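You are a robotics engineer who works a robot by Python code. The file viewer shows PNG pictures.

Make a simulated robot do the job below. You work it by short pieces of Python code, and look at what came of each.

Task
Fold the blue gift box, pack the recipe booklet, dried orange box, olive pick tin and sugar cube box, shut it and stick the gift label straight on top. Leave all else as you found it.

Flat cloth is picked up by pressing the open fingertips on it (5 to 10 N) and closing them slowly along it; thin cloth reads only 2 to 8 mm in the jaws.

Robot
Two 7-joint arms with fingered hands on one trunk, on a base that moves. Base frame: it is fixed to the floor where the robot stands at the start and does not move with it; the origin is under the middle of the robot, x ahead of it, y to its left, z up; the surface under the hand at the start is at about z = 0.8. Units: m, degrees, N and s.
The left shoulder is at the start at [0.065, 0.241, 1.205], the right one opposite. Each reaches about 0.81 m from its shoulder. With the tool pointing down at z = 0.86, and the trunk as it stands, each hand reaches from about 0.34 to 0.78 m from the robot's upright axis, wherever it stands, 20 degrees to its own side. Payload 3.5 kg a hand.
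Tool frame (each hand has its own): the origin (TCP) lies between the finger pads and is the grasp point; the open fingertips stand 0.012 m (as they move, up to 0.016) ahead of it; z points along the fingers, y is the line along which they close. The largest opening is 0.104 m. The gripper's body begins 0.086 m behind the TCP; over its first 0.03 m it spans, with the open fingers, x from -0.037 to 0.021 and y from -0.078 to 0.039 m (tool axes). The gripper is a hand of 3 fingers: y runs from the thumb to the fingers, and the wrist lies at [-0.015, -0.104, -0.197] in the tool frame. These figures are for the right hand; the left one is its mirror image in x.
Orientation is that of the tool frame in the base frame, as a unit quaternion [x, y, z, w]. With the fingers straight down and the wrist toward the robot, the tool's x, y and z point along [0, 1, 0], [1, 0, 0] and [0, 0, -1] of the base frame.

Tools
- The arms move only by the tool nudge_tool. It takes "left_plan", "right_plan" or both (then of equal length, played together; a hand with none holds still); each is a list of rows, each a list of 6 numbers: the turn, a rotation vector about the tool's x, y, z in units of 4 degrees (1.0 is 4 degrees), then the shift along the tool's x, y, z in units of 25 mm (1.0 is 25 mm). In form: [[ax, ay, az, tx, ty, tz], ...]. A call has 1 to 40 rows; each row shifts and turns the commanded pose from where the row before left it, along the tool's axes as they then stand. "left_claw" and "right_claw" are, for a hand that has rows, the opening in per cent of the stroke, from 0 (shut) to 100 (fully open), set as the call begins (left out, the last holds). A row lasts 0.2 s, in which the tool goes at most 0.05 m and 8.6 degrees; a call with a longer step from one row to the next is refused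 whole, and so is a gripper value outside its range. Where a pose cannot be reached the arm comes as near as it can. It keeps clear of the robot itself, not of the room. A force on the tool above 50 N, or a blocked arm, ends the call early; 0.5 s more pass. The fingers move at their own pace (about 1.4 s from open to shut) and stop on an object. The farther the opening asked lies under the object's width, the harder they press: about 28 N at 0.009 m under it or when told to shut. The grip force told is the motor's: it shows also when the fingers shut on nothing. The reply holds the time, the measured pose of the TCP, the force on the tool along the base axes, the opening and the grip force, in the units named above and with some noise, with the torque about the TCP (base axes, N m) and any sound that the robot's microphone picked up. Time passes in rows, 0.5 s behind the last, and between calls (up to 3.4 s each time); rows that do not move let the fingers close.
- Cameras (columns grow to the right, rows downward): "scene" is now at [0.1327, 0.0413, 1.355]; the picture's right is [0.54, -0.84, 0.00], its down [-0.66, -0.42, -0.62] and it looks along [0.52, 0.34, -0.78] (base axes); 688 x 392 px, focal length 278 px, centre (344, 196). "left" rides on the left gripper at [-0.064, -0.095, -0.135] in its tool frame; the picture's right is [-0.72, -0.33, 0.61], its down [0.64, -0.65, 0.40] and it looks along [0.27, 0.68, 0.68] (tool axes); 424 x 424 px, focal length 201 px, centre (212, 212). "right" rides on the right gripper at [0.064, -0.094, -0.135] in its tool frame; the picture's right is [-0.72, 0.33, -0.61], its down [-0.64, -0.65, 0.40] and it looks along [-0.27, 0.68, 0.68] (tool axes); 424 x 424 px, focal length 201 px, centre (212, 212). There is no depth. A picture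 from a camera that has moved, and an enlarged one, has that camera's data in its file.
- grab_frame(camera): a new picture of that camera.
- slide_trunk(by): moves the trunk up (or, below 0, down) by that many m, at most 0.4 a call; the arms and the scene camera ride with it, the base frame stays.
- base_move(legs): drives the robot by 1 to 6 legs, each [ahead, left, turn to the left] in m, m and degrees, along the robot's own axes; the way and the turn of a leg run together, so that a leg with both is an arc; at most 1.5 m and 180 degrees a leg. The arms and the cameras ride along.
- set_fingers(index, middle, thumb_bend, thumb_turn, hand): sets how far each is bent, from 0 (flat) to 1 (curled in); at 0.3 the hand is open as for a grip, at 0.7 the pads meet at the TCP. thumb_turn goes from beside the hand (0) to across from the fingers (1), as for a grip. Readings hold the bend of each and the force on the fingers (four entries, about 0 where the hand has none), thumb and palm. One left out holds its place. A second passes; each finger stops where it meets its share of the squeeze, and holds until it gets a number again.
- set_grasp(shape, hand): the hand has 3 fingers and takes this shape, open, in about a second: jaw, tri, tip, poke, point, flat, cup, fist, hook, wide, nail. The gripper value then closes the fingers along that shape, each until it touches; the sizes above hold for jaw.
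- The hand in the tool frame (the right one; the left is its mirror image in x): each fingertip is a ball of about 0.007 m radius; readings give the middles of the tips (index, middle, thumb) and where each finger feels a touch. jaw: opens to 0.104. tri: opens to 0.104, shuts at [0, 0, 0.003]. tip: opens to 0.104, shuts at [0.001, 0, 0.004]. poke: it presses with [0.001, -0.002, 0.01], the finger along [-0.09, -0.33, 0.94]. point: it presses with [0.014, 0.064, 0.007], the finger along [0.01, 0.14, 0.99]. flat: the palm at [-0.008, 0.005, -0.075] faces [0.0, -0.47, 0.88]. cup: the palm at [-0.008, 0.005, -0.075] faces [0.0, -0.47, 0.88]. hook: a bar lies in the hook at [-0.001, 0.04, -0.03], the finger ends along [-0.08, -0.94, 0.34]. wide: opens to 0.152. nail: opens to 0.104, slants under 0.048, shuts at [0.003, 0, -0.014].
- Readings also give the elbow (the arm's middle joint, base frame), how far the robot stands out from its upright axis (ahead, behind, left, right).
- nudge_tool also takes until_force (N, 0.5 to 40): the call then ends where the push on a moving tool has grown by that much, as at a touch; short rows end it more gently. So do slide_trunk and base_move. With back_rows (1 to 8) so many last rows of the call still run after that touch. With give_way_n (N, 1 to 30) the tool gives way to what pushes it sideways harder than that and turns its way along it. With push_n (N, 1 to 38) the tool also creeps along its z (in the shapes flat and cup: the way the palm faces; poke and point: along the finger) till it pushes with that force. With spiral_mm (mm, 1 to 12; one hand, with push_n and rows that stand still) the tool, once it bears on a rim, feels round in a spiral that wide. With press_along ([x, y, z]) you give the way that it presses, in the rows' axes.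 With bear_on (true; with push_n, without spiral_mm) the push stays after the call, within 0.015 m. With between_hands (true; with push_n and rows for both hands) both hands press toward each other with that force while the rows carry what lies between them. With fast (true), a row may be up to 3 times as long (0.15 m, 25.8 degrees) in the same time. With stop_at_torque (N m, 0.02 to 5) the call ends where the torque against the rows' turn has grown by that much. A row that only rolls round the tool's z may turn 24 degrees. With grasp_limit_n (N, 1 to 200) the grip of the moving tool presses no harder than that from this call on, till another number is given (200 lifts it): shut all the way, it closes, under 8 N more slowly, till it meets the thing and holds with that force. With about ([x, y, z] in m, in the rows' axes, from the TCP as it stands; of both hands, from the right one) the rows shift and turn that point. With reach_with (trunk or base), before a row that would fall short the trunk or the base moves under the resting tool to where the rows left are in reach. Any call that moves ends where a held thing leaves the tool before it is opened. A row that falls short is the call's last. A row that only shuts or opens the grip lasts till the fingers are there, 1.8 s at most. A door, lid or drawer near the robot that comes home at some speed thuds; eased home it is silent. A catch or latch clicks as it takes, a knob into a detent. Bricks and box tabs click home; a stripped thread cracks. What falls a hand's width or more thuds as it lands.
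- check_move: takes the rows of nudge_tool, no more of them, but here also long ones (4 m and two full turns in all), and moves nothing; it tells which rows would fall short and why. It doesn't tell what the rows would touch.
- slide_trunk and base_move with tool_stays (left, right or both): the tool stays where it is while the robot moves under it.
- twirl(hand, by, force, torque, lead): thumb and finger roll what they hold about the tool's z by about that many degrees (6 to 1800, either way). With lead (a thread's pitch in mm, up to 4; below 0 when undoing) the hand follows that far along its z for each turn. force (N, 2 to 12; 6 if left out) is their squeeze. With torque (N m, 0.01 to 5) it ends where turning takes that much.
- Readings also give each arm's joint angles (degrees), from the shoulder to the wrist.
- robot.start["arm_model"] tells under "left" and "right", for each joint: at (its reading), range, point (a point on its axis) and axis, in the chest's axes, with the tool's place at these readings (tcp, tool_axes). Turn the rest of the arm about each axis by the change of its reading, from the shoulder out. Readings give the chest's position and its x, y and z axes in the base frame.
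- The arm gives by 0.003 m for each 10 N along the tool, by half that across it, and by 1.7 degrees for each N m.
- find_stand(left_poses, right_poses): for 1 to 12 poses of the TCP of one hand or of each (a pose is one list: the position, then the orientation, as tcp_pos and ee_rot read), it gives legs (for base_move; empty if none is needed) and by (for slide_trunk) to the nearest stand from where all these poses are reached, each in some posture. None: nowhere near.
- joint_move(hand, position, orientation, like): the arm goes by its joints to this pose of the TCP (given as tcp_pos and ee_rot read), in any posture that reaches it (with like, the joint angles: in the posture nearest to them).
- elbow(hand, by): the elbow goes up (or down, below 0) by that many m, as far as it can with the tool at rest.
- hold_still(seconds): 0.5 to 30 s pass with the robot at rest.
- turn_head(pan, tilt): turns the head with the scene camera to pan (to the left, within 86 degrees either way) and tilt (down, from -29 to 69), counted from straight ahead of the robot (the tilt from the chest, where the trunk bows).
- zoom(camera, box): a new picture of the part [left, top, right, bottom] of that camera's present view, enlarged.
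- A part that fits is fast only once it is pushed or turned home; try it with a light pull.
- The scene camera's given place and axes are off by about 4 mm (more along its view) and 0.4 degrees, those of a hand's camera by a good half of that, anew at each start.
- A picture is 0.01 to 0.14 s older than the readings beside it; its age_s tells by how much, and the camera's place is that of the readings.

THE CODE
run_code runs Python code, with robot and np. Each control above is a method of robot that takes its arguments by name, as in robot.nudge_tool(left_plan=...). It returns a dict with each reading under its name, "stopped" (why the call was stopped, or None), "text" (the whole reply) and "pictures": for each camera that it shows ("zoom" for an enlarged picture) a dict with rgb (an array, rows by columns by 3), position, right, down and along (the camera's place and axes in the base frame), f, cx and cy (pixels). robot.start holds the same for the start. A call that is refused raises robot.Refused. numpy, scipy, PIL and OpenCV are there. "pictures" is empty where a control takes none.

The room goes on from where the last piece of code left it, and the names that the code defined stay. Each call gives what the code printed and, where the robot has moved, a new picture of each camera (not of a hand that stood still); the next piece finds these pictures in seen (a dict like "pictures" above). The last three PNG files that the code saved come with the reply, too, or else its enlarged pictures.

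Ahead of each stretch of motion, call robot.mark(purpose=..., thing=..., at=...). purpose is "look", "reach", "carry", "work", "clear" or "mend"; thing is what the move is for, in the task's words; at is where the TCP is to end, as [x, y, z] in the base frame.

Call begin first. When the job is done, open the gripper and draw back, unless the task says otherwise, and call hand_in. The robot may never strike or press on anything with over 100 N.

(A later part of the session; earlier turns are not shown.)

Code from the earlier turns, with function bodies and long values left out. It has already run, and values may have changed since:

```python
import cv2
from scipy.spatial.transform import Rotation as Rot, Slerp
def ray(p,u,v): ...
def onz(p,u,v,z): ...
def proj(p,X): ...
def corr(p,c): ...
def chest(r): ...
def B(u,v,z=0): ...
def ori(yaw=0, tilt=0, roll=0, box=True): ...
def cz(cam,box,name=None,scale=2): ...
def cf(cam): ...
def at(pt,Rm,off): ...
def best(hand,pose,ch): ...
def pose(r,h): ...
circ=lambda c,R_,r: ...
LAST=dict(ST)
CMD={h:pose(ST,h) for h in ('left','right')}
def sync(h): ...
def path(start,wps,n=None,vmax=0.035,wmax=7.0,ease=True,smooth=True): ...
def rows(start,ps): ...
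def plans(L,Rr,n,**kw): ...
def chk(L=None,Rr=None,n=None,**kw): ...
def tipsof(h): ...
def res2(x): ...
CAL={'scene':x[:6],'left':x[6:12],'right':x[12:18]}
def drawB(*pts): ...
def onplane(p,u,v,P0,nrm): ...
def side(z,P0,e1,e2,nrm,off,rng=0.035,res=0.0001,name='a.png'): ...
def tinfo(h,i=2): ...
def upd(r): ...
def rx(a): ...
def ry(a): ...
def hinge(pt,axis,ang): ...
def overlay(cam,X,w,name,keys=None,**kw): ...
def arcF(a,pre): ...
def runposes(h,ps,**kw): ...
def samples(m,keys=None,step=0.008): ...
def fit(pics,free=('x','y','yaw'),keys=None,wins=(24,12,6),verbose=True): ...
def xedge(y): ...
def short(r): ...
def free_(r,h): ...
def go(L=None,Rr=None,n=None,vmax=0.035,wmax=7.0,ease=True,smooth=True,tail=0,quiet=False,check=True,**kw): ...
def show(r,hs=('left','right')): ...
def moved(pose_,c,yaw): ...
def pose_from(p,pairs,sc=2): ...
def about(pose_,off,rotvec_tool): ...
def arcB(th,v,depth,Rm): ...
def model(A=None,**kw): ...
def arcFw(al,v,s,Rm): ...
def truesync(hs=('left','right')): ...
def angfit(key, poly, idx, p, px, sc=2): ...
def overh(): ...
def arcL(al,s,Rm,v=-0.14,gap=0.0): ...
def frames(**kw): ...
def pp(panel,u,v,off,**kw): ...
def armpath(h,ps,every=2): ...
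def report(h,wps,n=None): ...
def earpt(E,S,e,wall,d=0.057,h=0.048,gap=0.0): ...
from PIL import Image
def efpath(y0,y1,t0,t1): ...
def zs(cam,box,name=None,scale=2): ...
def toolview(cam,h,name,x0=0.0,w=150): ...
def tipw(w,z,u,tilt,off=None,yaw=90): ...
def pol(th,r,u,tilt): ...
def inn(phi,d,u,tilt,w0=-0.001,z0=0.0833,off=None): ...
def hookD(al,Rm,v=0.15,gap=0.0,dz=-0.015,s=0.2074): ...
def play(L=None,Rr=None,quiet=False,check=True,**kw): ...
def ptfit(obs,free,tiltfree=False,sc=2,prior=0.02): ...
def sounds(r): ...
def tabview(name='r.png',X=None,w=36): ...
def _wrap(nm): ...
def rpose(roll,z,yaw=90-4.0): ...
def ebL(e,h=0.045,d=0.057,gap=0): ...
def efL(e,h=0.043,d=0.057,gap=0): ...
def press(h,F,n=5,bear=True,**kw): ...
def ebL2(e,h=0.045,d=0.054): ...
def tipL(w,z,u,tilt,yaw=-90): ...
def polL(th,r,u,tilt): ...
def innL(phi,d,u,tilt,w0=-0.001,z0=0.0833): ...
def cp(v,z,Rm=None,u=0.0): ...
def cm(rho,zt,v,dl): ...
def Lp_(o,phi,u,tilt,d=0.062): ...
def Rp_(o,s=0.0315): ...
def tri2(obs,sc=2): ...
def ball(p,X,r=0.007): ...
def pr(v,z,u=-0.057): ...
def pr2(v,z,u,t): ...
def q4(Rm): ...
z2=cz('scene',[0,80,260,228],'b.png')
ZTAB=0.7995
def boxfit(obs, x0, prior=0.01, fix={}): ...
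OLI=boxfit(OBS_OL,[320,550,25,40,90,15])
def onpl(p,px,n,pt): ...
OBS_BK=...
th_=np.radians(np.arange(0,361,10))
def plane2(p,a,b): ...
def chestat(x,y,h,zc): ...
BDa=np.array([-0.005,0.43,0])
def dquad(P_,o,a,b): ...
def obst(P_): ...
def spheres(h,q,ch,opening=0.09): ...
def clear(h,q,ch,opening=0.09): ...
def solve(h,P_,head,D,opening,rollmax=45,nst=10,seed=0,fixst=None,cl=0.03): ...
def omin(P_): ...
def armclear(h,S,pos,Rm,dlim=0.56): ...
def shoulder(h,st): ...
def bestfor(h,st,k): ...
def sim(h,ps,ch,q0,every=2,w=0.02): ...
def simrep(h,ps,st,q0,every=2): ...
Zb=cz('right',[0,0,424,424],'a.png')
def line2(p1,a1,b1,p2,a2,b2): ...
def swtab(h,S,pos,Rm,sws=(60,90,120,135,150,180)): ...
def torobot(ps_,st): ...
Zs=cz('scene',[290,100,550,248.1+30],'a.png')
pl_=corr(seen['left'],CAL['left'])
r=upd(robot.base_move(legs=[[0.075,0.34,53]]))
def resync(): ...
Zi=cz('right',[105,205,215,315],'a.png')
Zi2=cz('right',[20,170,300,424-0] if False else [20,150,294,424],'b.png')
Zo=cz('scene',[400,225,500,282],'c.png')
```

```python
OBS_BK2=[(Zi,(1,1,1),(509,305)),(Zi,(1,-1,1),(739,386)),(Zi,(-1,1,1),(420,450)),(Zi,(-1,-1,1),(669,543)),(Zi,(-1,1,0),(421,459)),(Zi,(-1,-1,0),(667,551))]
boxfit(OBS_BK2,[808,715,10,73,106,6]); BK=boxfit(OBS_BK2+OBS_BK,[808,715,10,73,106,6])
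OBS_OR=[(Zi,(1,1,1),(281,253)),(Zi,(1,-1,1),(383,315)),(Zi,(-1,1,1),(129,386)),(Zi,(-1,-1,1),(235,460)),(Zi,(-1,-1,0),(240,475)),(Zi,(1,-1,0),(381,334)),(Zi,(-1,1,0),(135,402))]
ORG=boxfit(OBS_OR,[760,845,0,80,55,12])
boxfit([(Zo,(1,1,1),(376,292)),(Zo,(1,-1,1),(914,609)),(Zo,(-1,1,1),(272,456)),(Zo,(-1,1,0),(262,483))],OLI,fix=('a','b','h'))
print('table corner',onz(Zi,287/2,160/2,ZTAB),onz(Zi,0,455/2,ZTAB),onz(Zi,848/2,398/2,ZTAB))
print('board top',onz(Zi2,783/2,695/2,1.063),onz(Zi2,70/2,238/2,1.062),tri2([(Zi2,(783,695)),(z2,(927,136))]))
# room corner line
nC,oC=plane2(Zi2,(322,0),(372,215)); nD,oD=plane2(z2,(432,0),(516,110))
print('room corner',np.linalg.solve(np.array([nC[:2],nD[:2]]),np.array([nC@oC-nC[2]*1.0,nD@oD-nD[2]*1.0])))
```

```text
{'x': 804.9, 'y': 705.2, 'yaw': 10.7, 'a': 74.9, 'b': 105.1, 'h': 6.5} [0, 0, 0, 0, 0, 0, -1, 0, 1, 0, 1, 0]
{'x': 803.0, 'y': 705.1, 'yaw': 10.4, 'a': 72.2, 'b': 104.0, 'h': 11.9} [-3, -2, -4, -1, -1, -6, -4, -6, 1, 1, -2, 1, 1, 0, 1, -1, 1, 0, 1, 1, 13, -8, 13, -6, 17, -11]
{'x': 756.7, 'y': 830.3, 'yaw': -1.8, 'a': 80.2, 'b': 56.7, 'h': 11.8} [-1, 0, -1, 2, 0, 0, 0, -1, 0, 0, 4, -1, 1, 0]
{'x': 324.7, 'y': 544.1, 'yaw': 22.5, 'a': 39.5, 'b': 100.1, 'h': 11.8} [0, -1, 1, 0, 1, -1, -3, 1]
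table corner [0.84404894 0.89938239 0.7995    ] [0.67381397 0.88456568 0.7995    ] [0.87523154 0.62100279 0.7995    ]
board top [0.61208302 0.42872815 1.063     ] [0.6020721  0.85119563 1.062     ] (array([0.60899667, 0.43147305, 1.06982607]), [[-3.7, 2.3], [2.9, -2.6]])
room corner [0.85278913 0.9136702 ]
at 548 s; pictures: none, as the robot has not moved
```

```python
BK=np.array([804.9,705.2,10.7,74.9,105.1,6.5])
BD0=np.array([0.461,0.429,0.7995]); BDb=np.array([0.150,0.002,0.266])
def obst(P_):
    return {'board':dquad(P_,BD0,BDa,BDb)-0.004,
     'prop':dquad(P_,np.array([0.642,0.512,0.80]),np.array([0,0.26,0]),np.array([-0.075,0,0.18])),
     'back':(0.9417-0.097*P_[:,1]-P_[:,0])*0.995,'lwall':(0.833+0.0947*P_[:,0]-P_[:,1])*0.995}
ps_=cf('scene'); print('front edge',[ (np.round(onz(ps_,u,v,ZTAB),3).tolist()) for u,v in((344,197),(530,392))],xedge(0.3))
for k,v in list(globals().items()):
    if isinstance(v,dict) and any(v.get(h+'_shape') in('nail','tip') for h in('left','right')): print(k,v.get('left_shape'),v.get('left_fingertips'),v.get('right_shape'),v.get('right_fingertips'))
FT=np.array([-0.011,0.059,0.004])
for y_,hd in((0.34,53),(0.32,60),(0.30,60),(0.28,68),(0.32,68)):
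    st=(xedge(y_)-0.2,y_,hd,1.09); S=shoulder('right',st)
    print(np.round(st,3),np.round(S,3),'bk',swtab('right',S,np.array([0.807,0.695,0.81]),ori(10,0,45,box=False)))
    for hh,rr in((35,50),(45,50),(40,60),(50,60)):
        Rm=ori(hh,0,rr,box=False); print('    drag',hh,rr,swtab('right',S,at([0.76,0.812,0.8185],Rm,FT)[0],Rm))
    ch=chestat(*st[:3],1.285)
    for v_,z_ in((0.035,0.015),(0.035,0.13),(-0.055,0.015)):
        for hh,rr in((0,20),(0,0)):
            b=best('right',(B(0,v_,z_),ori(hh,0,rr)),ch); print('    place',v_,z_,rr,np.round(b[1]).astype(int),'ep%.0f m%.0f'%(b[2]*1000,b[4]),np.round(b[5][3],2))
```

```text
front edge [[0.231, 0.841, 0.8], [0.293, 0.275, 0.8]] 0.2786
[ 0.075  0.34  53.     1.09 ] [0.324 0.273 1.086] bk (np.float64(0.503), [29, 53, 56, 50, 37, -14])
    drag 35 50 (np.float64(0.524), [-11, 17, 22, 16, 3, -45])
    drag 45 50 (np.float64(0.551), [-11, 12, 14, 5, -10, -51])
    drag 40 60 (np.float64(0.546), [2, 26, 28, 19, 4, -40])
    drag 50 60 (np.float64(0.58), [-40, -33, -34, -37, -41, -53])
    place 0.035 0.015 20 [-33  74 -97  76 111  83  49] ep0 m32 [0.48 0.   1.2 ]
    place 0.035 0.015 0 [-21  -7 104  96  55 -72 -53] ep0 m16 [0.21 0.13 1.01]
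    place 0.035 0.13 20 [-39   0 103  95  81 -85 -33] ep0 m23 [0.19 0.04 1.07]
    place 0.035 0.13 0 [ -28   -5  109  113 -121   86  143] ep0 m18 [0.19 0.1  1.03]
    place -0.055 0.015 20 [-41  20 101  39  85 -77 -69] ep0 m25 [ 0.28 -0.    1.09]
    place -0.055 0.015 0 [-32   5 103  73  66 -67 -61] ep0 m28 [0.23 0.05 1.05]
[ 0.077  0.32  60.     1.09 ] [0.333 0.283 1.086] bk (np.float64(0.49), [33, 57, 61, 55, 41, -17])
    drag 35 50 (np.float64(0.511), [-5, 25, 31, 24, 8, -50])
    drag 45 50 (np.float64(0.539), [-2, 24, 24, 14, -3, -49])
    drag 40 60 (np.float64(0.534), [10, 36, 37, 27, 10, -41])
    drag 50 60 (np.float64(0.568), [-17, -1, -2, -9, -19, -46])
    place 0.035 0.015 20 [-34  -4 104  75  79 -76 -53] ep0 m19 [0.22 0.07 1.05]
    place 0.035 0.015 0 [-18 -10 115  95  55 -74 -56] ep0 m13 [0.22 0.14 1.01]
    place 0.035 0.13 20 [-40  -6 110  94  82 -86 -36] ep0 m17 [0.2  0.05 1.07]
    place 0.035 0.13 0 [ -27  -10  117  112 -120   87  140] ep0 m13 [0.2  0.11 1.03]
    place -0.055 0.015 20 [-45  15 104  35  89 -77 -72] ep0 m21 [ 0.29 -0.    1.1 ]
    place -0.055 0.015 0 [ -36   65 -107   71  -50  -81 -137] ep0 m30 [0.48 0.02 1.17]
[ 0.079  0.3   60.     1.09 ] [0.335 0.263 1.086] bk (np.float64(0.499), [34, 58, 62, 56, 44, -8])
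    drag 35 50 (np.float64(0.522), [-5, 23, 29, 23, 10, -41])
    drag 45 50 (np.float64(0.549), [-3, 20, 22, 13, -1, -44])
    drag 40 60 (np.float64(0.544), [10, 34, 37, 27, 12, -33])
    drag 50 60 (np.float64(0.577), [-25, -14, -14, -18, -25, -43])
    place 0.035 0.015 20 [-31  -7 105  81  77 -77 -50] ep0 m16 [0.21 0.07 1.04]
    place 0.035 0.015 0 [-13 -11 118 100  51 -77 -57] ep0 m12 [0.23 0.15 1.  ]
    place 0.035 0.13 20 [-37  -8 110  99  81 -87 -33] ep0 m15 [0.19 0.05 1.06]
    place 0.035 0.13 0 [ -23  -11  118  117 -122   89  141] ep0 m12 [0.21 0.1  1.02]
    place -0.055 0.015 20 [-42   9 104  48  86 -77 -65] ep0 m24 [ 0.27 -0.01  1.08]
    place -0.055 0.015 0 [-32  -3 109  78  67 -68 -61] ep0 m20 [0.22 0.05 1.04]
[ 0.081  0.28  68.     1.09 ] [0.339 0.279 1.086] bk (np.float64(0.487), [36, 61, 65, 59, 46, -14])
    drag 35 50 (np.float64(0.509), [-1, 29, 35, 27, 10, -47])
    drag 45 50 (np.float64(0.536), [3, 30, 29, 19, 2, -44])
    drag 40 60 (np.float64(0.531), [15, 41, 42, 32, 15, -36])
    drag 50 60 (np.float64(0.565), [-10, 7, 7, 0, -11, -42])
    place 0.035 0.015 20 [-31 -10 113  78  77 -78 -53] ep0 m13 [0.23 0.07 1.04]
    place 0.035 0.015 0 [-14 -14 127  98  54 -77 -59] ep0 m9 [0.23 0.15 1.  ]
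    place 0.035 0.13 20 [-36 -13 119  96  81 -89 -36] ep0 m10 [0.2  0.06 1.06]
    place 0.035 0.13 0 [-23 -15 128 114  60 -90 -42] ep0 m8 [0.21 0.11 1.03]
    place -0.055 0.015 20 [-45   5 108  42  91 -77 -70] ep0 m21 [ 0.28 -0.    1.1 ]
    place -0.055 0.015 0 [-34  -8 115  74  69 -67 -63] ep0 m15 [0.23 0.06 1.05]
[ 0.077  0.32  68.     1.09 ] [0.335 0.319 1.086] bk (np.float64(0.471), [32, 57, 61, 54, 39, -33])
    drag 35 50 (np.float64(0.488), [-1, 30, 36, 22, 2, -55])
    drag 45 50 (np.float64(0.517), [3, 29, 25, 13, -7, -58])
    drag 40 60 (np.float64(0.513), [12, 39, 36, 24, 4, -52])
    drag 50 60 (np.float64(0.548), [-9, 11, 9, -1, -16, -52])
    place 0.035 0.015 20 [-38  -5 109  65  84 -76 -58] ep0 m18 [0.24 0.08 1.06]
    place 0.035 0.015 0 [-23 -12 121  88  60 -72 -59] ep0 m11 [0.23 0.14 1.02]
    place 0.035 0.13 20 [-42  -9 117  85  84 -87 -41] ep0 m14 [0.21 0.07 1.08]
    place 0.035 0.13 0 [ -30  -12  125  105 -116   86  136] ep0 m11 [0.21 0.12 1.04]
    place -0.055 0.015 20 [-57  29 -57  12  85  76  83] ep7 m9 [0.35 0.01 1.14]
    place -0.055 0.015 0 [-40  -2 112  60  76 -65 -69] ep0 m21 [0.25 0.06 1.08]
at 548 s; pictures: none, as the robot has not moved
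```

```python
def leg(tg):
    x,y,h=LAST['robot x, y, heading']; th=np.radians(tg[2]-h)
    d=Rot.from_euler('z',-h,degrees=True).apply([tg[0]-x,tg[1]-y,0])[:2]
    if abs(th)>1e-4:
        V=np.array([[np.sin(th),-(1-np.cos(th))],[1-np.cos(th),np.sin(th)]])/th; d=np.linalg.solve(V,d)
    return [float(d[0]),float(d[1]),float(np.degrees(th))]
lg=leg((0.08,0.30,63)); print(lg)
robot.mark(purpose='reach',thing='recipe booklet',at=[0.741,0.64,1.21])
r=upd(robot.base_move(legs=[lg])); print(r['time_s'],r['stopped'],r['robot x, y, heading'],r['right_tcp_pos'],r['right_elbow'])
r=upd(robot.turn_head(pan=-62,tilt=42)); resync()
print(r['time_s'],r['head pan, tilt'])
```

```text
[0.06579439748506664, -0.14738601640855348, 9.799999999999997]
549.6 None [0.078, 0.3021, 62.9] [0.7391, 0.6423, 1.2095] [0.6152, 0.235, 1.269]
551.4 [-61.9, 41.9]
at 551 s; pictures: scene, right, left
```

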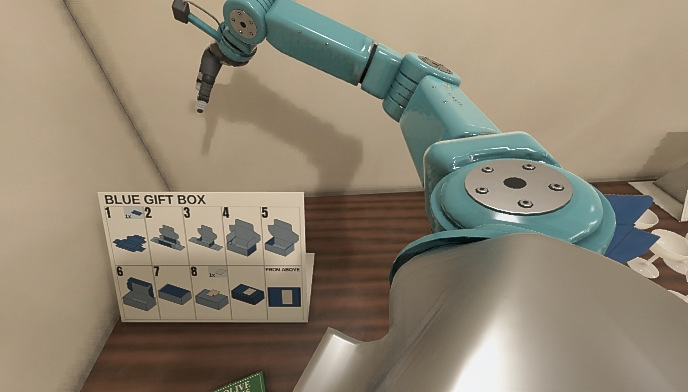

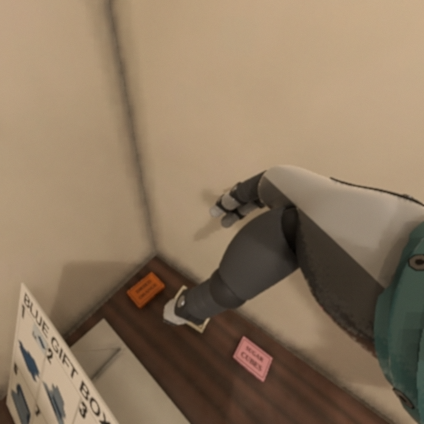

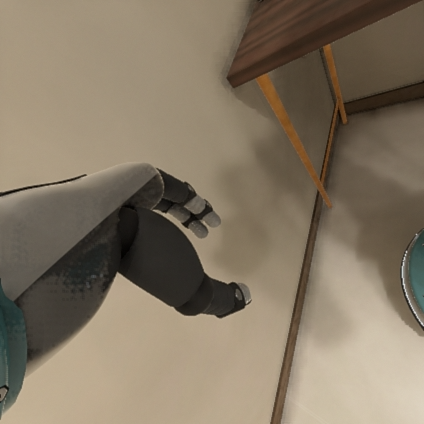

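```python
def tang(p,px,sc=3):
    o,d=ray(p,px[0]/sc,px[1]/sc); t=-(o[:2]@d[:2])/(d[:2]@d[:2]); X=o+t*d
    return round(float(np.hypot(*X[:2])),3),round(float(np.degrees(np.arctan2(X[1],X[0])))),round(float(X[2]),3)
for px in [(625,0),(605,55),(580,110),(550,165),(515,200),(460,220),(400,228),(320,217),(250,192),(170,143),(92,82),(50,38),(15,0)]: print(px,tang(Zb,px))
print('right-front stay', )
for a,b in (((103,680),(312,215)),((100,680),(0,380)),((15,400),(92,85))):
    n_,o_=plane2(Zb,np.array(a)/1.5,np.array(b)/1.5); print([round(abs(n_@(o_-np.array([0,0,z_])))/np.hypot(*n_[:2]),3) for z_ in (0.3,0.6,0.8,0.95)])
im=np.array(Image.fromarray(Zb['rgb'].astype(np.uint8)).resize((1272,1272),Image.LANCZOS))
for zz,cx_,rx_,ry_,col in((0.95,0,.15,.17,(255,255,0)),(1.0,0,.16,.19,(255,128,0)),(0.9,0,.11,.12,(0,255,0))):
    a=proj(Zb,np.c_[cx_+rx_*np.cos(th_),ry_*np.sin(th_),np.full_like(th_,zz)])*3
    cv2.polylines(im,[a.astype(np.int32)],False,col,1)
Image.fromarray(im[:700,:800]).resize((1200,1050)).save('a.png')
Zi=cz('right',[60,230,300,424-0+46] if False else [80,214,290,424],'b.png')
Zsc=cz('scene',[60,180,432,392],'c.png')
```

```text
(625, 0) (0.155, 19, 1.072)
(605, 55) (0.159, 19, 1.048)
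(580, 110) (0.162, 18, 1.019)
(550, 165) (0.162, 18, 0.983)
(515, 200) (0.154, 19, 0.95)
(460, 220) (0.129, 22, 0.91)
(400, 228) (0.097, 26, 0.873)
(320, 217) (0.049, 32, 0.841)
(250, 192) (0.006, 37, 0.83)
(170, 143) (0.039, -138, 0.837)
(92, 82) (0.077, -133, 0.855)
(50, 38) (0.094, -131, 0.87)
(15, 0) (0.107, -130, 0.882)
right-front stay
[np.float64(0.011), np.float64(0.019), np.float64(0.04), np.float64(0.055)]
[np.float64(0.102), np.float64(0.131), np.float64(0.15), np.float64(0.164)]
[np.float64(0.166), np.float64(0.117), np.float64(0.085), np.float64(0.061)]
at 551 s; pictures: a.png, b.png, c.png
```

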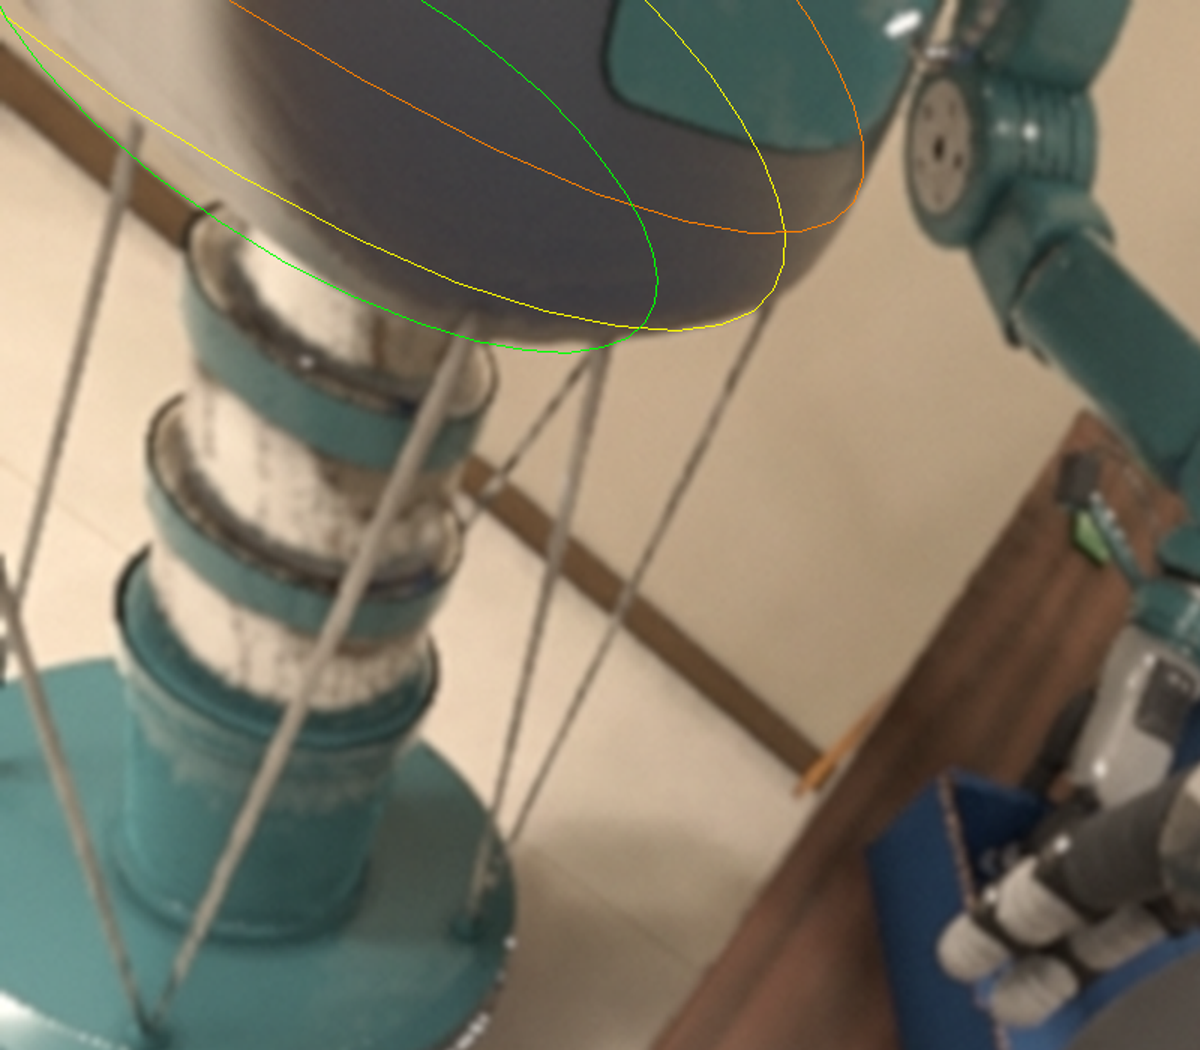

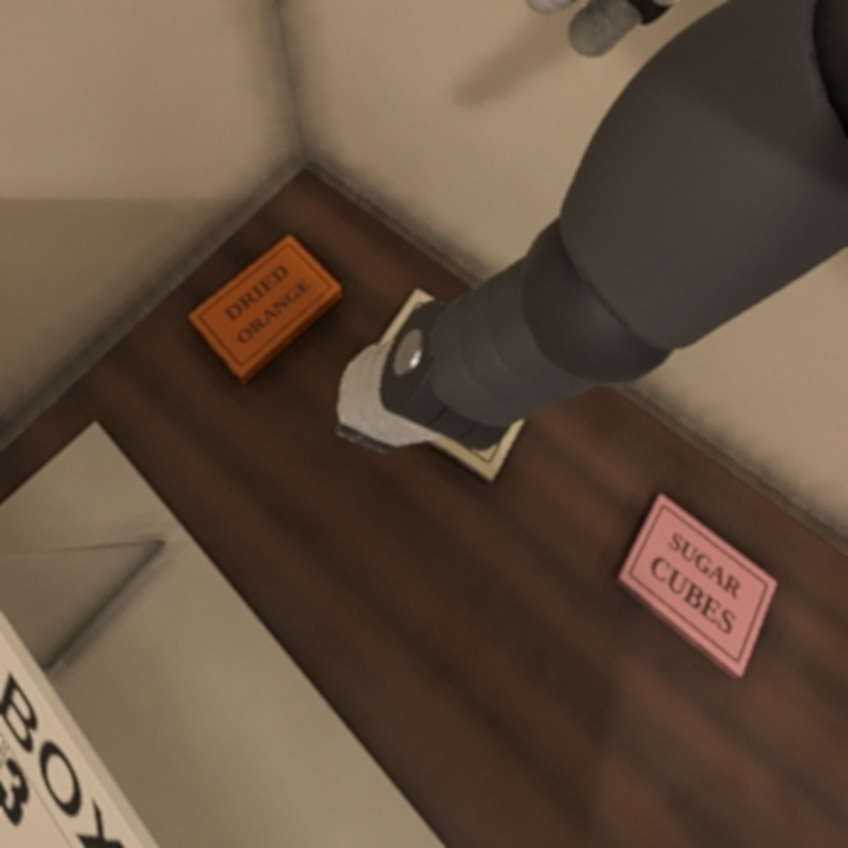

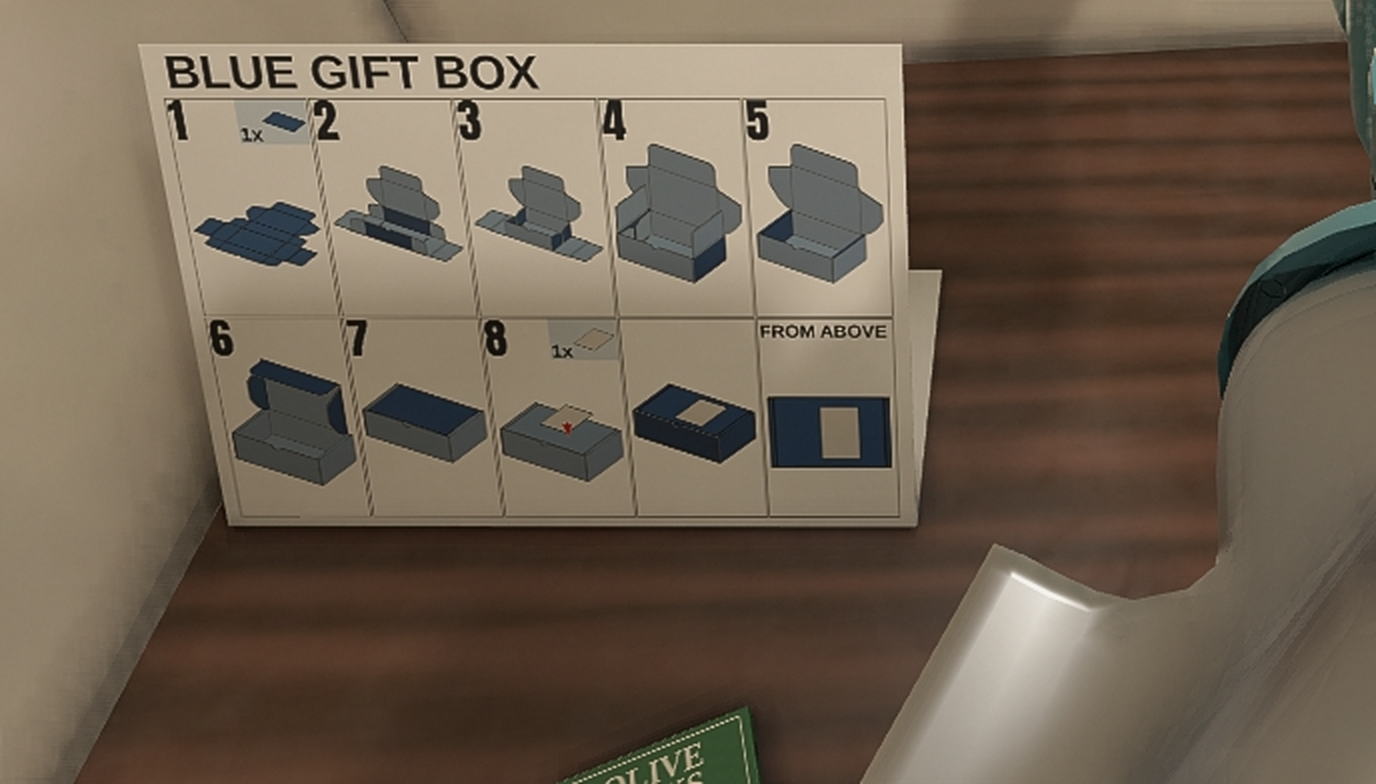

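```python
OBS_OR2=[(Zi,(1,1,1),(290,235)),(Zi,(1,-1,1),(342,287)),(Zi,(-1,1,1),(190,316)),(Zi,(-1,-1,1),(241,373)),(Zi,(-1,-1,0),(244,382))]
boxfit(OBS_OR2,ORG,fix=('h',))
OBS_SU2=[(Zi,(1,1,1),(660,493)),(Zi,(1,-1,1),(778,582)),(Zi,(-1,1,1),(618,577)),(Zi,(-1,-1,1),(741,677))]
SUG2=boxfit(OBS_SU2,[820,534,5,50,76,12],fix=('h',))
boxfit([(Zi,(1,1,1),(418,288)),(Zi,(-1,-1,1),(493,477))],BK,fix=('a','b','h'))
print('board',onz(Zsc,917/2,527/2,ZTAB),onz(Zsc,902/2,44/2,1.066),onz(Zsc,941/2,270/2,ZTAB))
print('prop',onz(Zi,163/2,541/2,ZTAB+.003),onz(Zi,97/2,422/2,ZTAB+.003))
Zg=cz('scene',[252,272,320,310.7],'a.png')
Zg2=cz('scene',[180,262,316,339.5],'b.png')
```

```text
{'x': 759.2, 'y': 831.4, 'yaw': -1.7, 'a': 79.5, 'b': 55.2, 'h': 11.8} [0, 0, -1, -1, 0, -1, 0, 2, 0, 0]
{'x': 816.6, 'y': 525.7, 'yaw': 5.0, 'a': 50.5, 'b': 75.9, 'h': 12.0} [0, 0, -1, 0, 0, 0, 0, 0]
{'x': 807.4, 'y': 706.3, 'yaw': 10.9, 'a': 74.9, 'b': 105.1, 'h': 6.5} [0, -1, 0, 0]
board [0.46141694 0.43183784 0.7995    ] [0.61127517 0.43389678 1.066     ] [0.65462627 0.43591759 0.7995    ]
prop [0.63722849 0.76749755 0.8025    ] [0.64687139 0.85004668 0.8025    ]
at 551 s; pictures: a.png, b.png
```

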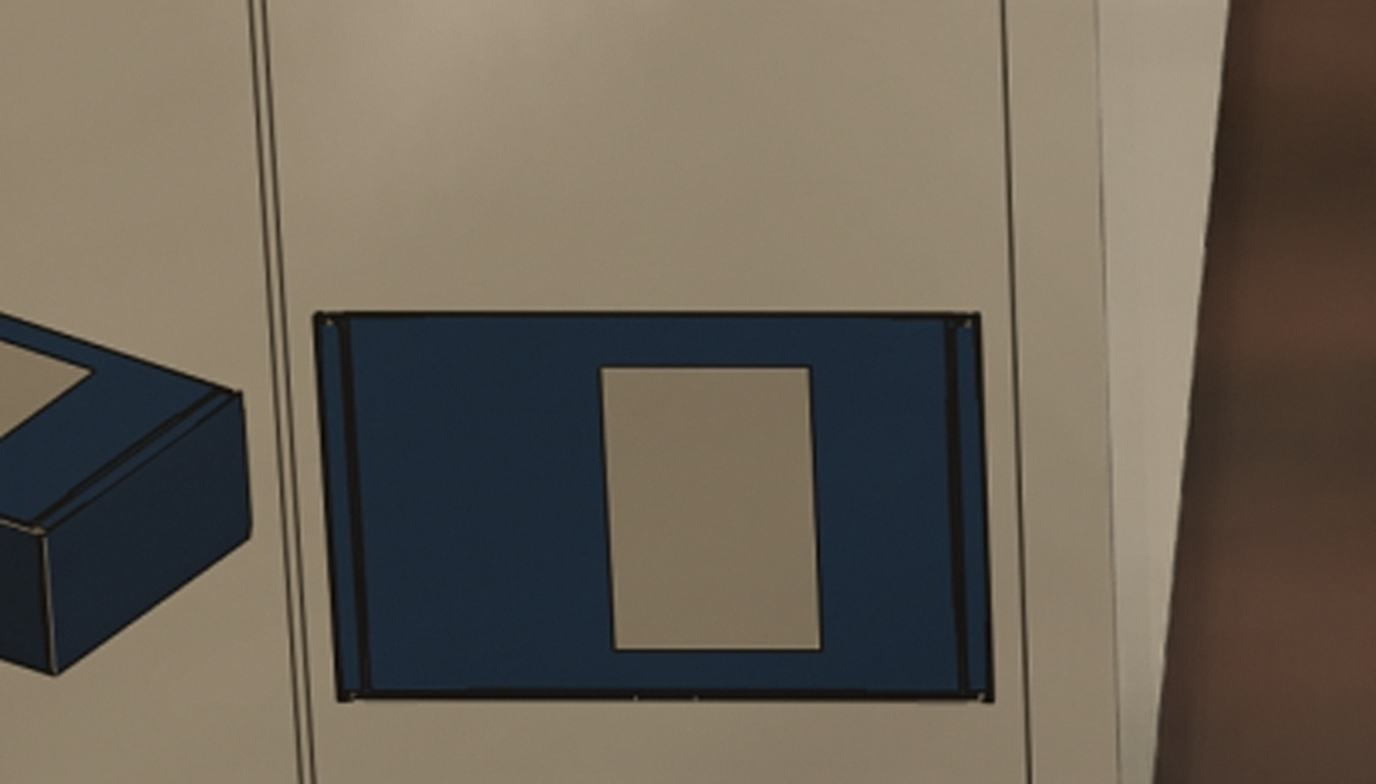

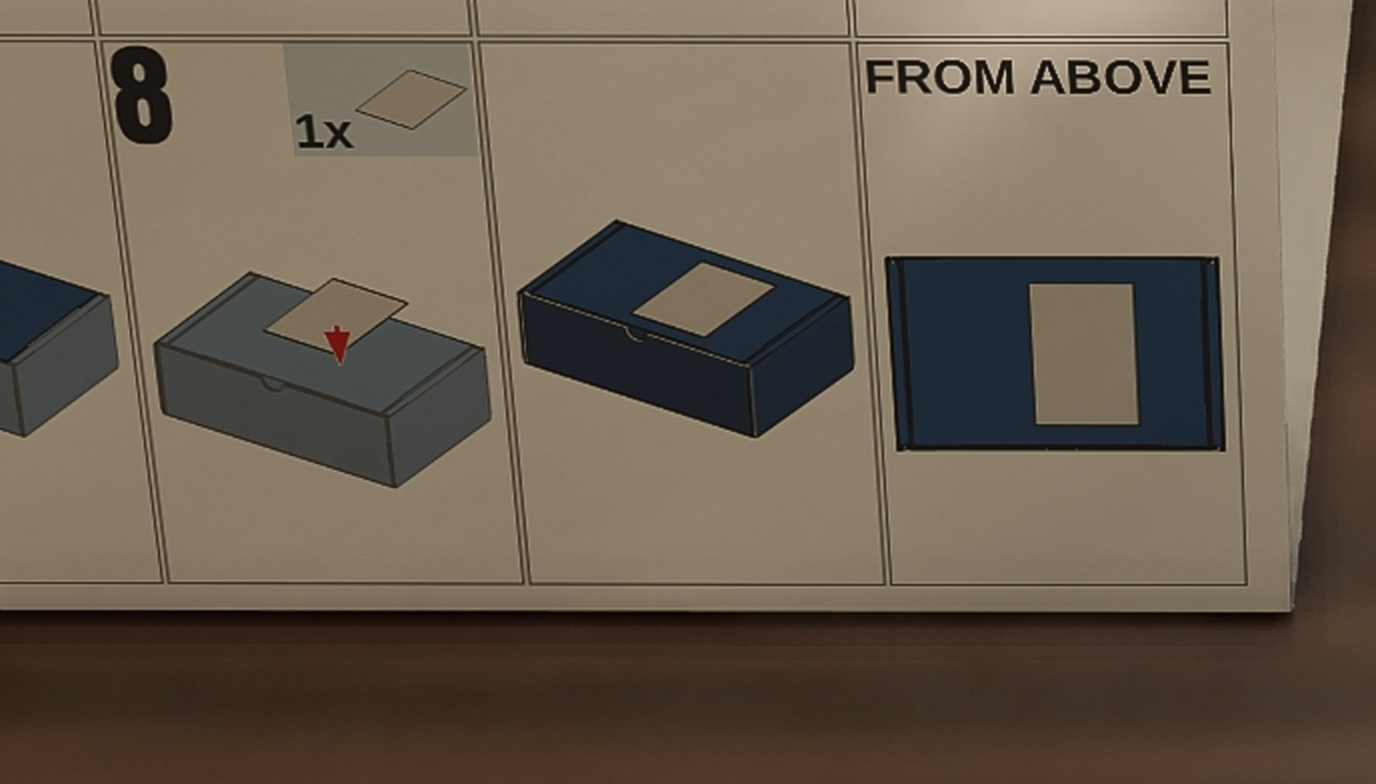

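```python
LABEL_UV=(0.0,-0.020)
BK=np.array([806.5,706,10.8,74.9,105.1,6.5]); ORG=np.array([758.5,831,-1.7,80,56,12])
robot.mark(purpose='reach',thing='recipe booklet',at=[0.74,0.642,1.03])
r=upd(robot.slide_trunk(by=-0.18)); resync()
for k in('time_s','stopped','right_tcp_pos','right_ee_rot','right_joint angles','right_elbow','chest position','chest axes','robot x, y, heading','left_tcp_pos','right_ft_force'): print(k,r[k])
print([(round(d*1000),a,b) for d,a,b in clear('right',r['right_joint angles'],chest(r))[:4]])
Zi=cz('right',[40,140,324,424],'a.png'); p=cf('scene'); Image.fromarray(p['rgb'].astype(np.uint8)).resize((1376,784),Image.LANCZOS).save('b.png')
```

```text
time_s 554.2
stopped None
right_tcp_pos [0.7381, 0.6417, 1.0312]
right_ee_rot [0.546, 0.782, 0.175, -0.244]
right_joint angles [62.2, 69.7, -22.4, 101.8, 60.3, -75.5, 73.6]
right_elbow [0.6348, 0.2474, 1.0456]
chest position [0.1133, 0.3734, 1.1061]
chest axes [[0.441, 0.8698, -0.2212], [-0.8919, 0.4522, -0.0001], [0.0999, 0.1973, 0.9752]]
robot x, y, heading [0.0754, 0.3065, 63.3]
left_tcp_pos [-0.1134, 0.6321, 0.6805]
right_ft_force [-0.4, -0.1, -0.6]
[(44, 'board', 'fore'), (46, 'board', 'fore'), (50, 'board', 'fore'), (56, 'board', 'fore')]
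at 554 s; pictures: scene, right, left, a.png, b.png
```

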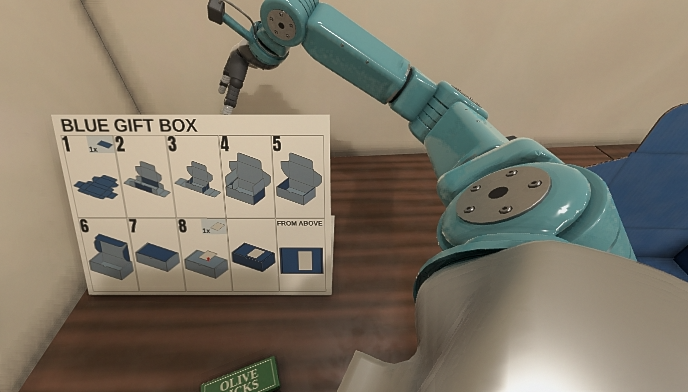

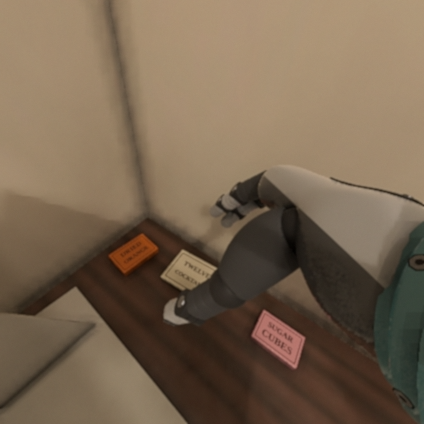

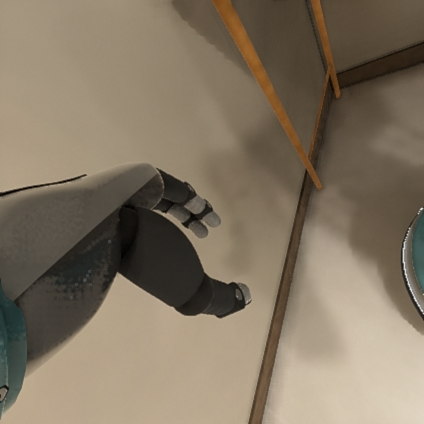

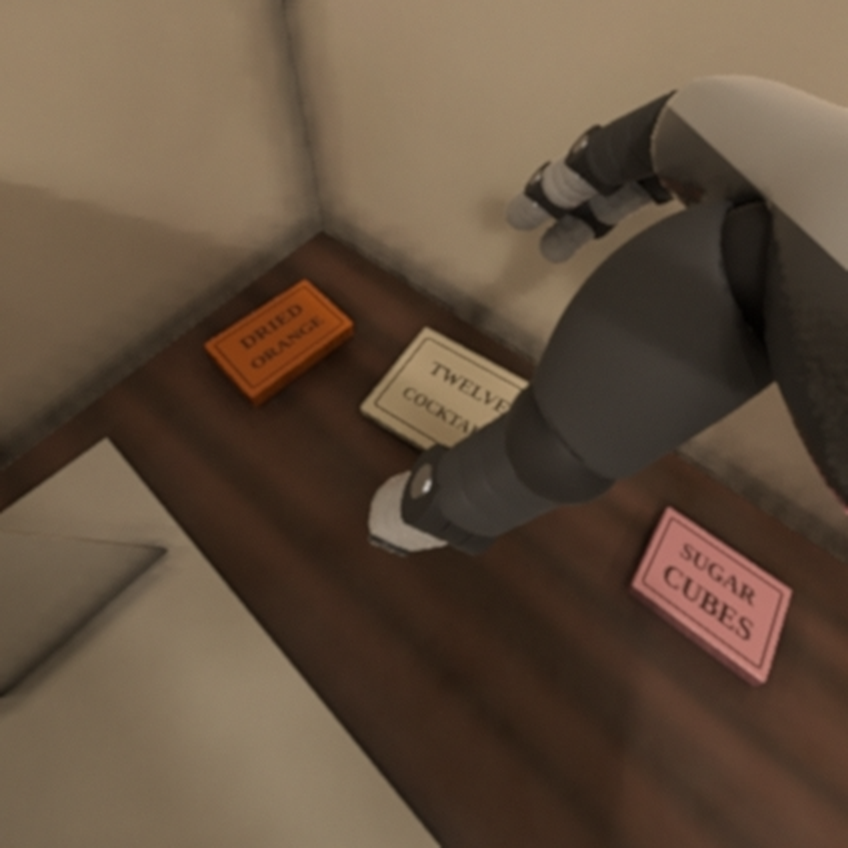

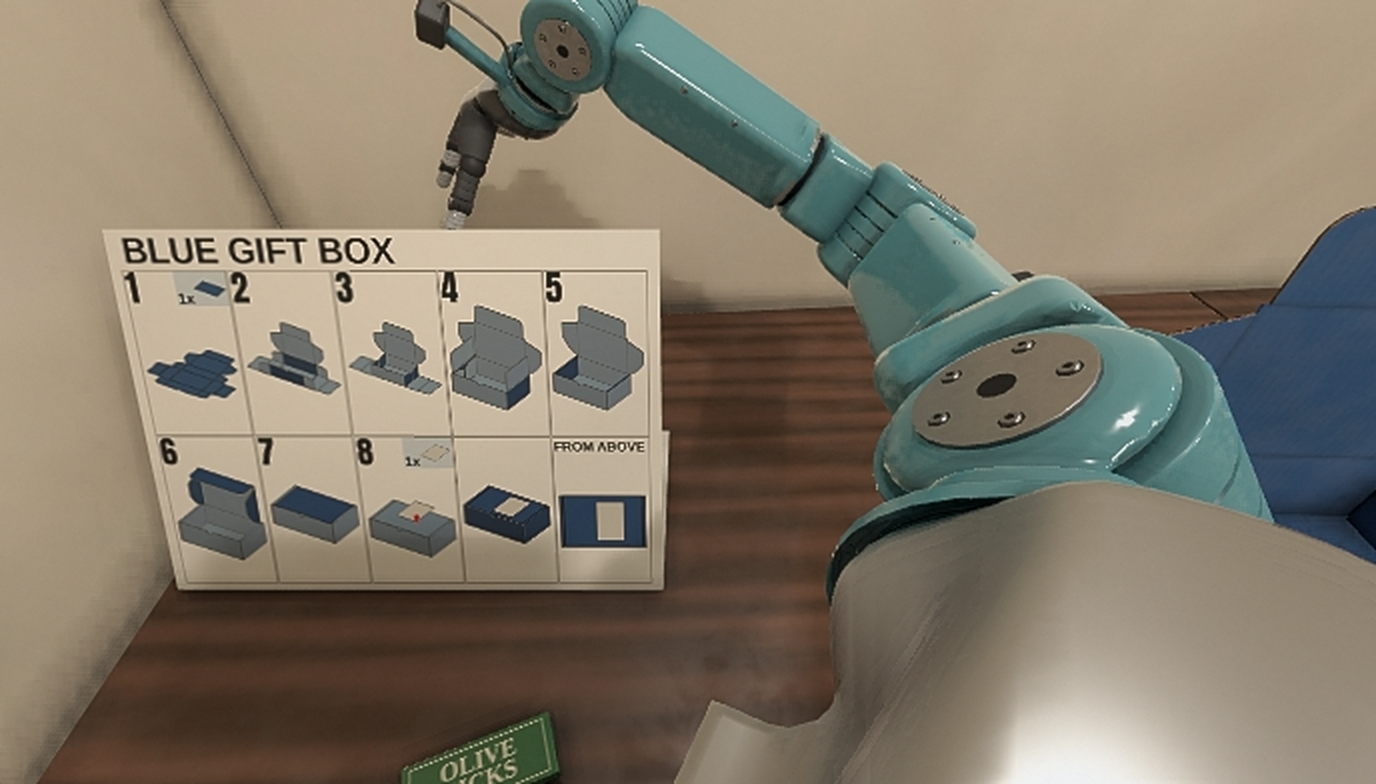

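```python
pS=cf('scene')
nA,oA=plane2(Zi,(284,0),(318,200)); nB_,oB=plane2(pS,(163,0),(280,225)); nC,oC=plane2(Zi2,(322,0),(372,215))
for z_ in (0.85,1.05):
    M=np.array([nA[:2],nB_[:2],nC[:2]]); print(np.linalg.lstsq(M,np.array([nA@oA-nA[2]*z_,nB_@oB-nB_[2]*z_,nC@oC-nC[2]*z_]),rcond=None)[0])
print('table corner',onz(Zi,323/2,231/2,ZTAB),onz(Zi,848/2,560/2,ZTAB))
OBS_BK3=[(Zi,(1,1,1),(426,327)),(Zi,(-1,1,1),(361,405)),(Zi,(-1,1,0),(362,414))]
boxfit(OBS_BK3,BK,fix=('a','b','h'))
OBS_OR3=[(Zi,(1,1,1),(305,279)),(Zi,(1,-1,1),(354,323)),(Zi,(-1,1,1),(204,346)),(Zi,(-1,-1,1),(253,396)),(Zi,(-1,-1,0),(257,406))]
boxfit(OBS_OR3,ORG,fix=('h',))
OBS_SU3=[(Zi,(1,1,1),(669,506)),(Zi,(1,-1,1),(793,591)),(Zi,(-1,1,1),(631,584)),(Zi,(-1,-1,1),(765,680))]
boxfit(OBS_SU3,SUG2,fix=('h',))
r=upd(robot.set_grasp(shape='tip',hand='right')); print(r['right_fingertips'],r['right_bend'],r['right_gripper_width'])
Zf=cz('right',[140,130,340,330],'a.png'); zz_=cz('scene',[150,0,370,125.3],'b.png')
```

```text
[0.86341024 0.92839511]
[0.86727118 0.93122576]
table corner [0.84281988 0.89734517 0.7995    ] [0.88787251 0.46544407 0.7995    ]
{'x': 804.5, 'y': 705.2, 'yaw': 10.8, 'a': 74.9, 'b': 105.1, 'h': 6.5} [0, -1, 0, 3, 0, -1]
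{'x': 756.3, 'y': 830.3, 'yaw': -1.0, 'a': 80.2, 'b': 55.9, 'h': 12.0} [0, 0, -1, -1, 1, -1, 0, 1, 0, 0]
{'x': 815.2, 'y': 524.7, 'yaw': 5.1, 'a': 49.5, 'b': 75.6, 'h': 12.0} [-1, 0, -1, -1, 1, -1, 0, 2]
[[0.0011, 0.0574, 0.0022], [-0.0087, -0.003, -0.0423], [-0.0005, -0.0594, 0.0012]] [0.31, 0.9, 0.3, 0.97] 0.0981
at 555 s; pictures: scene, right, a.png, b.png
```

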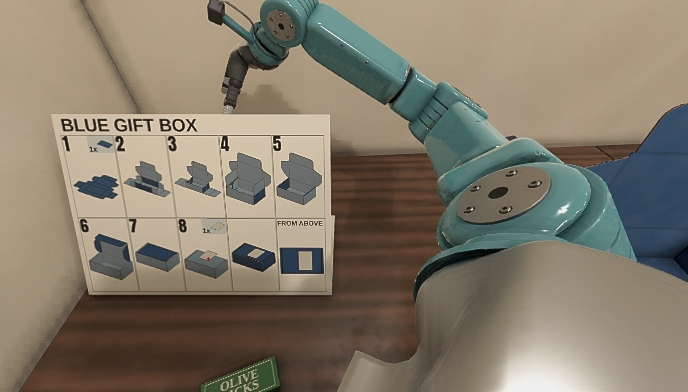

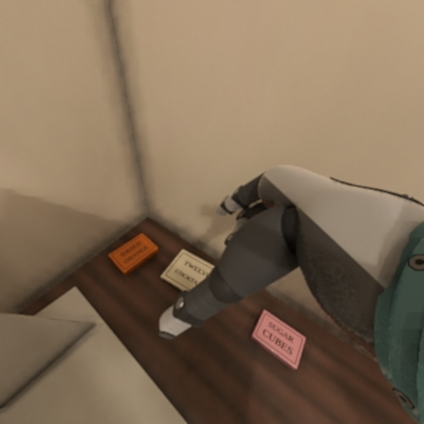

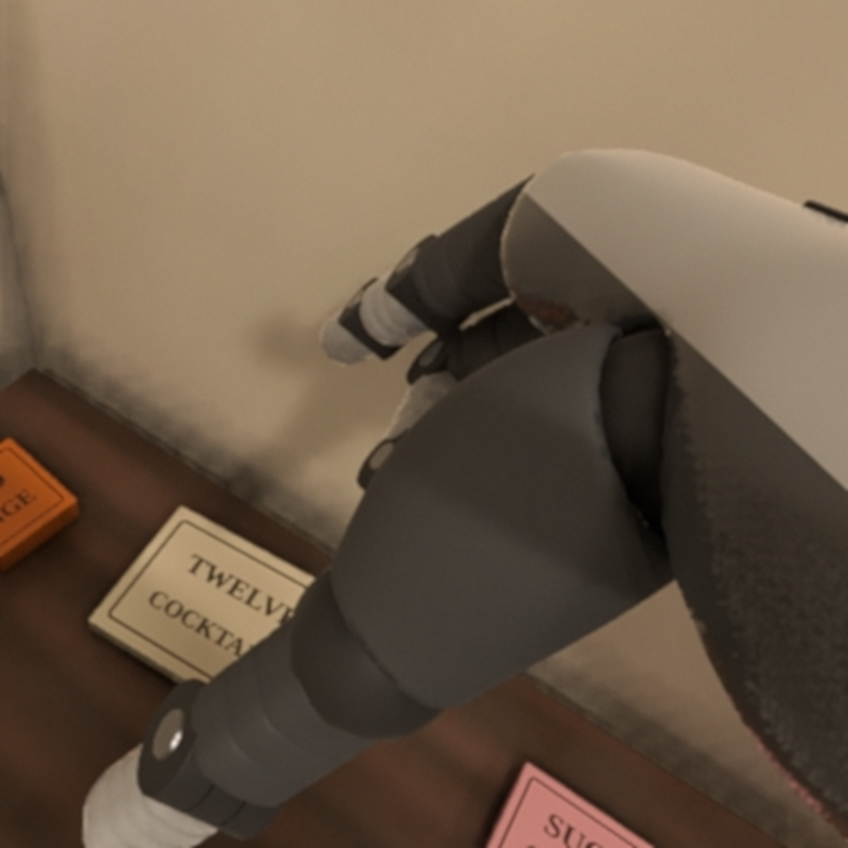

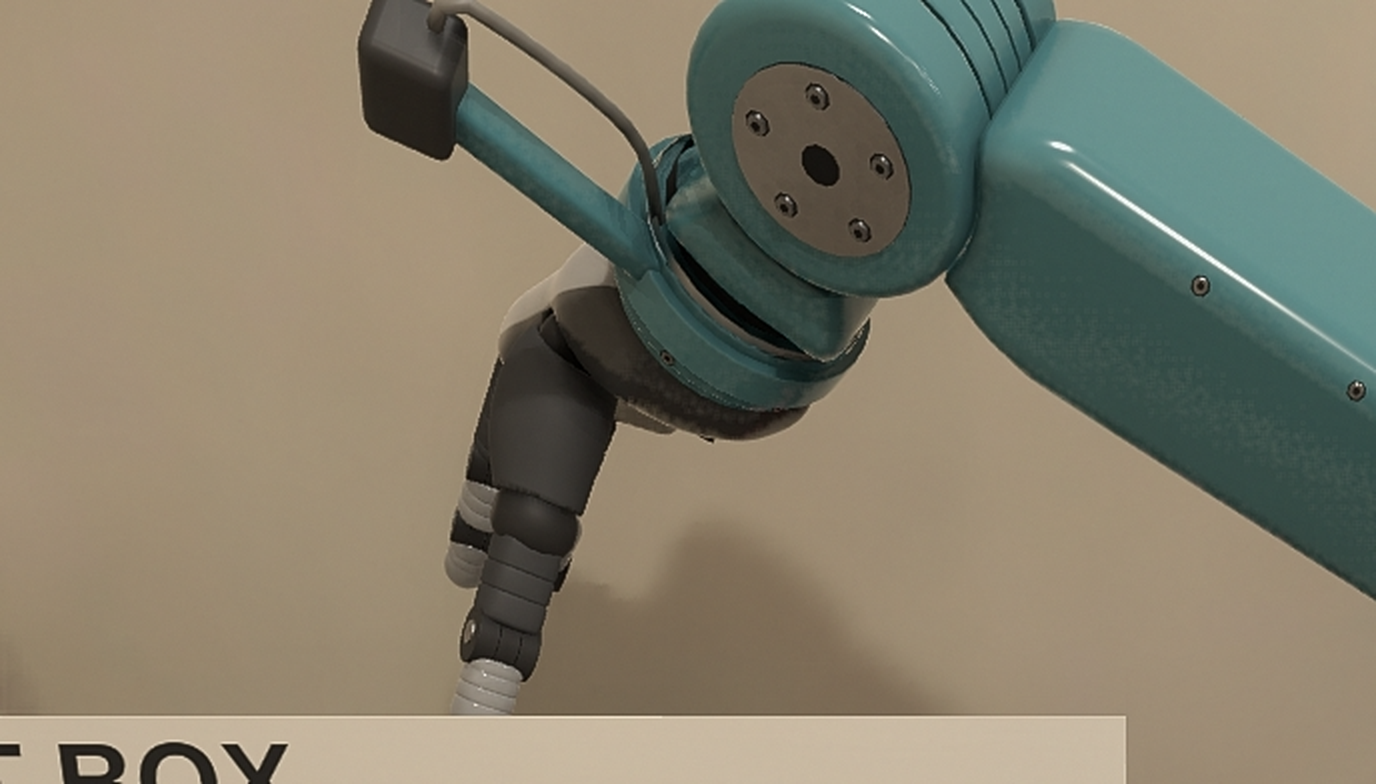

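```python
BK=np.array([805,705.3,10.8,74.9,105.1,6.5]); ORG=np.array([757,830.5,-1.4,80,56,12]); SUG=np.array([815.8,525.2,5.0,50,76,12])
def simnow(h,ps,every=2):
    ch=chest(LAST)
    for q,el,wr,ep,p in sim(h,ps,ch,LAST[h+'_joint angles'],every):
        c=[(round(d*1000),a,b) for d,a,b in clear(h,q,ch) if b not in('fing','thumb')][0]
        print(np.round(p,3),np.round(q).astype(int),'el',np.round(el,2),'wr',np.round(wr,2),'ep%.0f'%(ep*1000),c)
for roll in (35,40):
    Rg=ori(10.8,0,roll,box=False); G=at([0.805,0.7035,0.8065],Rg,(0.0005,0,0.003))
    ps=path(CMD['right'],[(np.array([0.79,0.65,0.93]),ori(14,0,roll,box=False)),(G[0]+[0,0,0.018],Rg)])
    simnow('right',ps+[G],2); print()
```

```text
[0.761 0.643 0.996] [ 57  70 -24  99  58 -69  74] el [0.63 0.24 1.04] wr [0.7  0.49 1.15] ep0 (36, 'board', 'fore')
[0.787 0.648 0.942] [ 52  68 -25  94  53 -62  76] el [0.63 0.25 1.02] wr [0.72 0.5  1.1 ] ep0 (31, 'board', 'fore')
[0.799 0.663 0.889] [ 50  63 -28  88  47 -56  78] el [0.62 0.26 1.  ] wr [0.72 0.52 1.04] ep0 (36, 'back', 'hand')
[0.805 0.693 0.839] [ 52  55 -31  79  40 -52  78] el [0.61 0.3  0.97] wr [0.73 0.55 0.99] ep0 (29, 'back', 'hand')
[0.805 0.701 0.809] [ 51  52 -32  74  37 -48  78] el [0.6  0.31 0.96] wr [0.73 0.56 0.96] ep0 (28, 'back', 'hand')

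[0.761 0.643 0.996] [ 55  71 -22  99  59 -67  75] el [0.63 0.24 1.04] wr [0.7  0.49 1.14] ep0 (38, 'board', 'fore')
[0.787 0.648 0.942] [ 48  70 -23  95  55 -56  78] el [0.63 0.23 1.02] wr [0.72 0.49 1.09] ep0 (36, 'board', 'fore')
[0.799 0.663 0.888] [ 45  64 -25  89  48 -50  80] el [0.62 0.25 1.  ] wr [0.73 0.51 1.03] ep0 (35, 'back', 'hand')
[0.805 0.693 0.839] [ 48  56 -28  79  41 -46  79] el [0.61 0.28 0.97] wr [0.73 0.54 0.98] ep0 (28, 'back', 'hand')
[0.805 0.701 0.808] [ 47  52 -29  75  38 -43  79] el [0.6  0.3  0.95] wr [0.73 0.55 0.95] ep0 (27, 'back', 'hand')
at 555 s; pictures: none, as the robot has not moved
```

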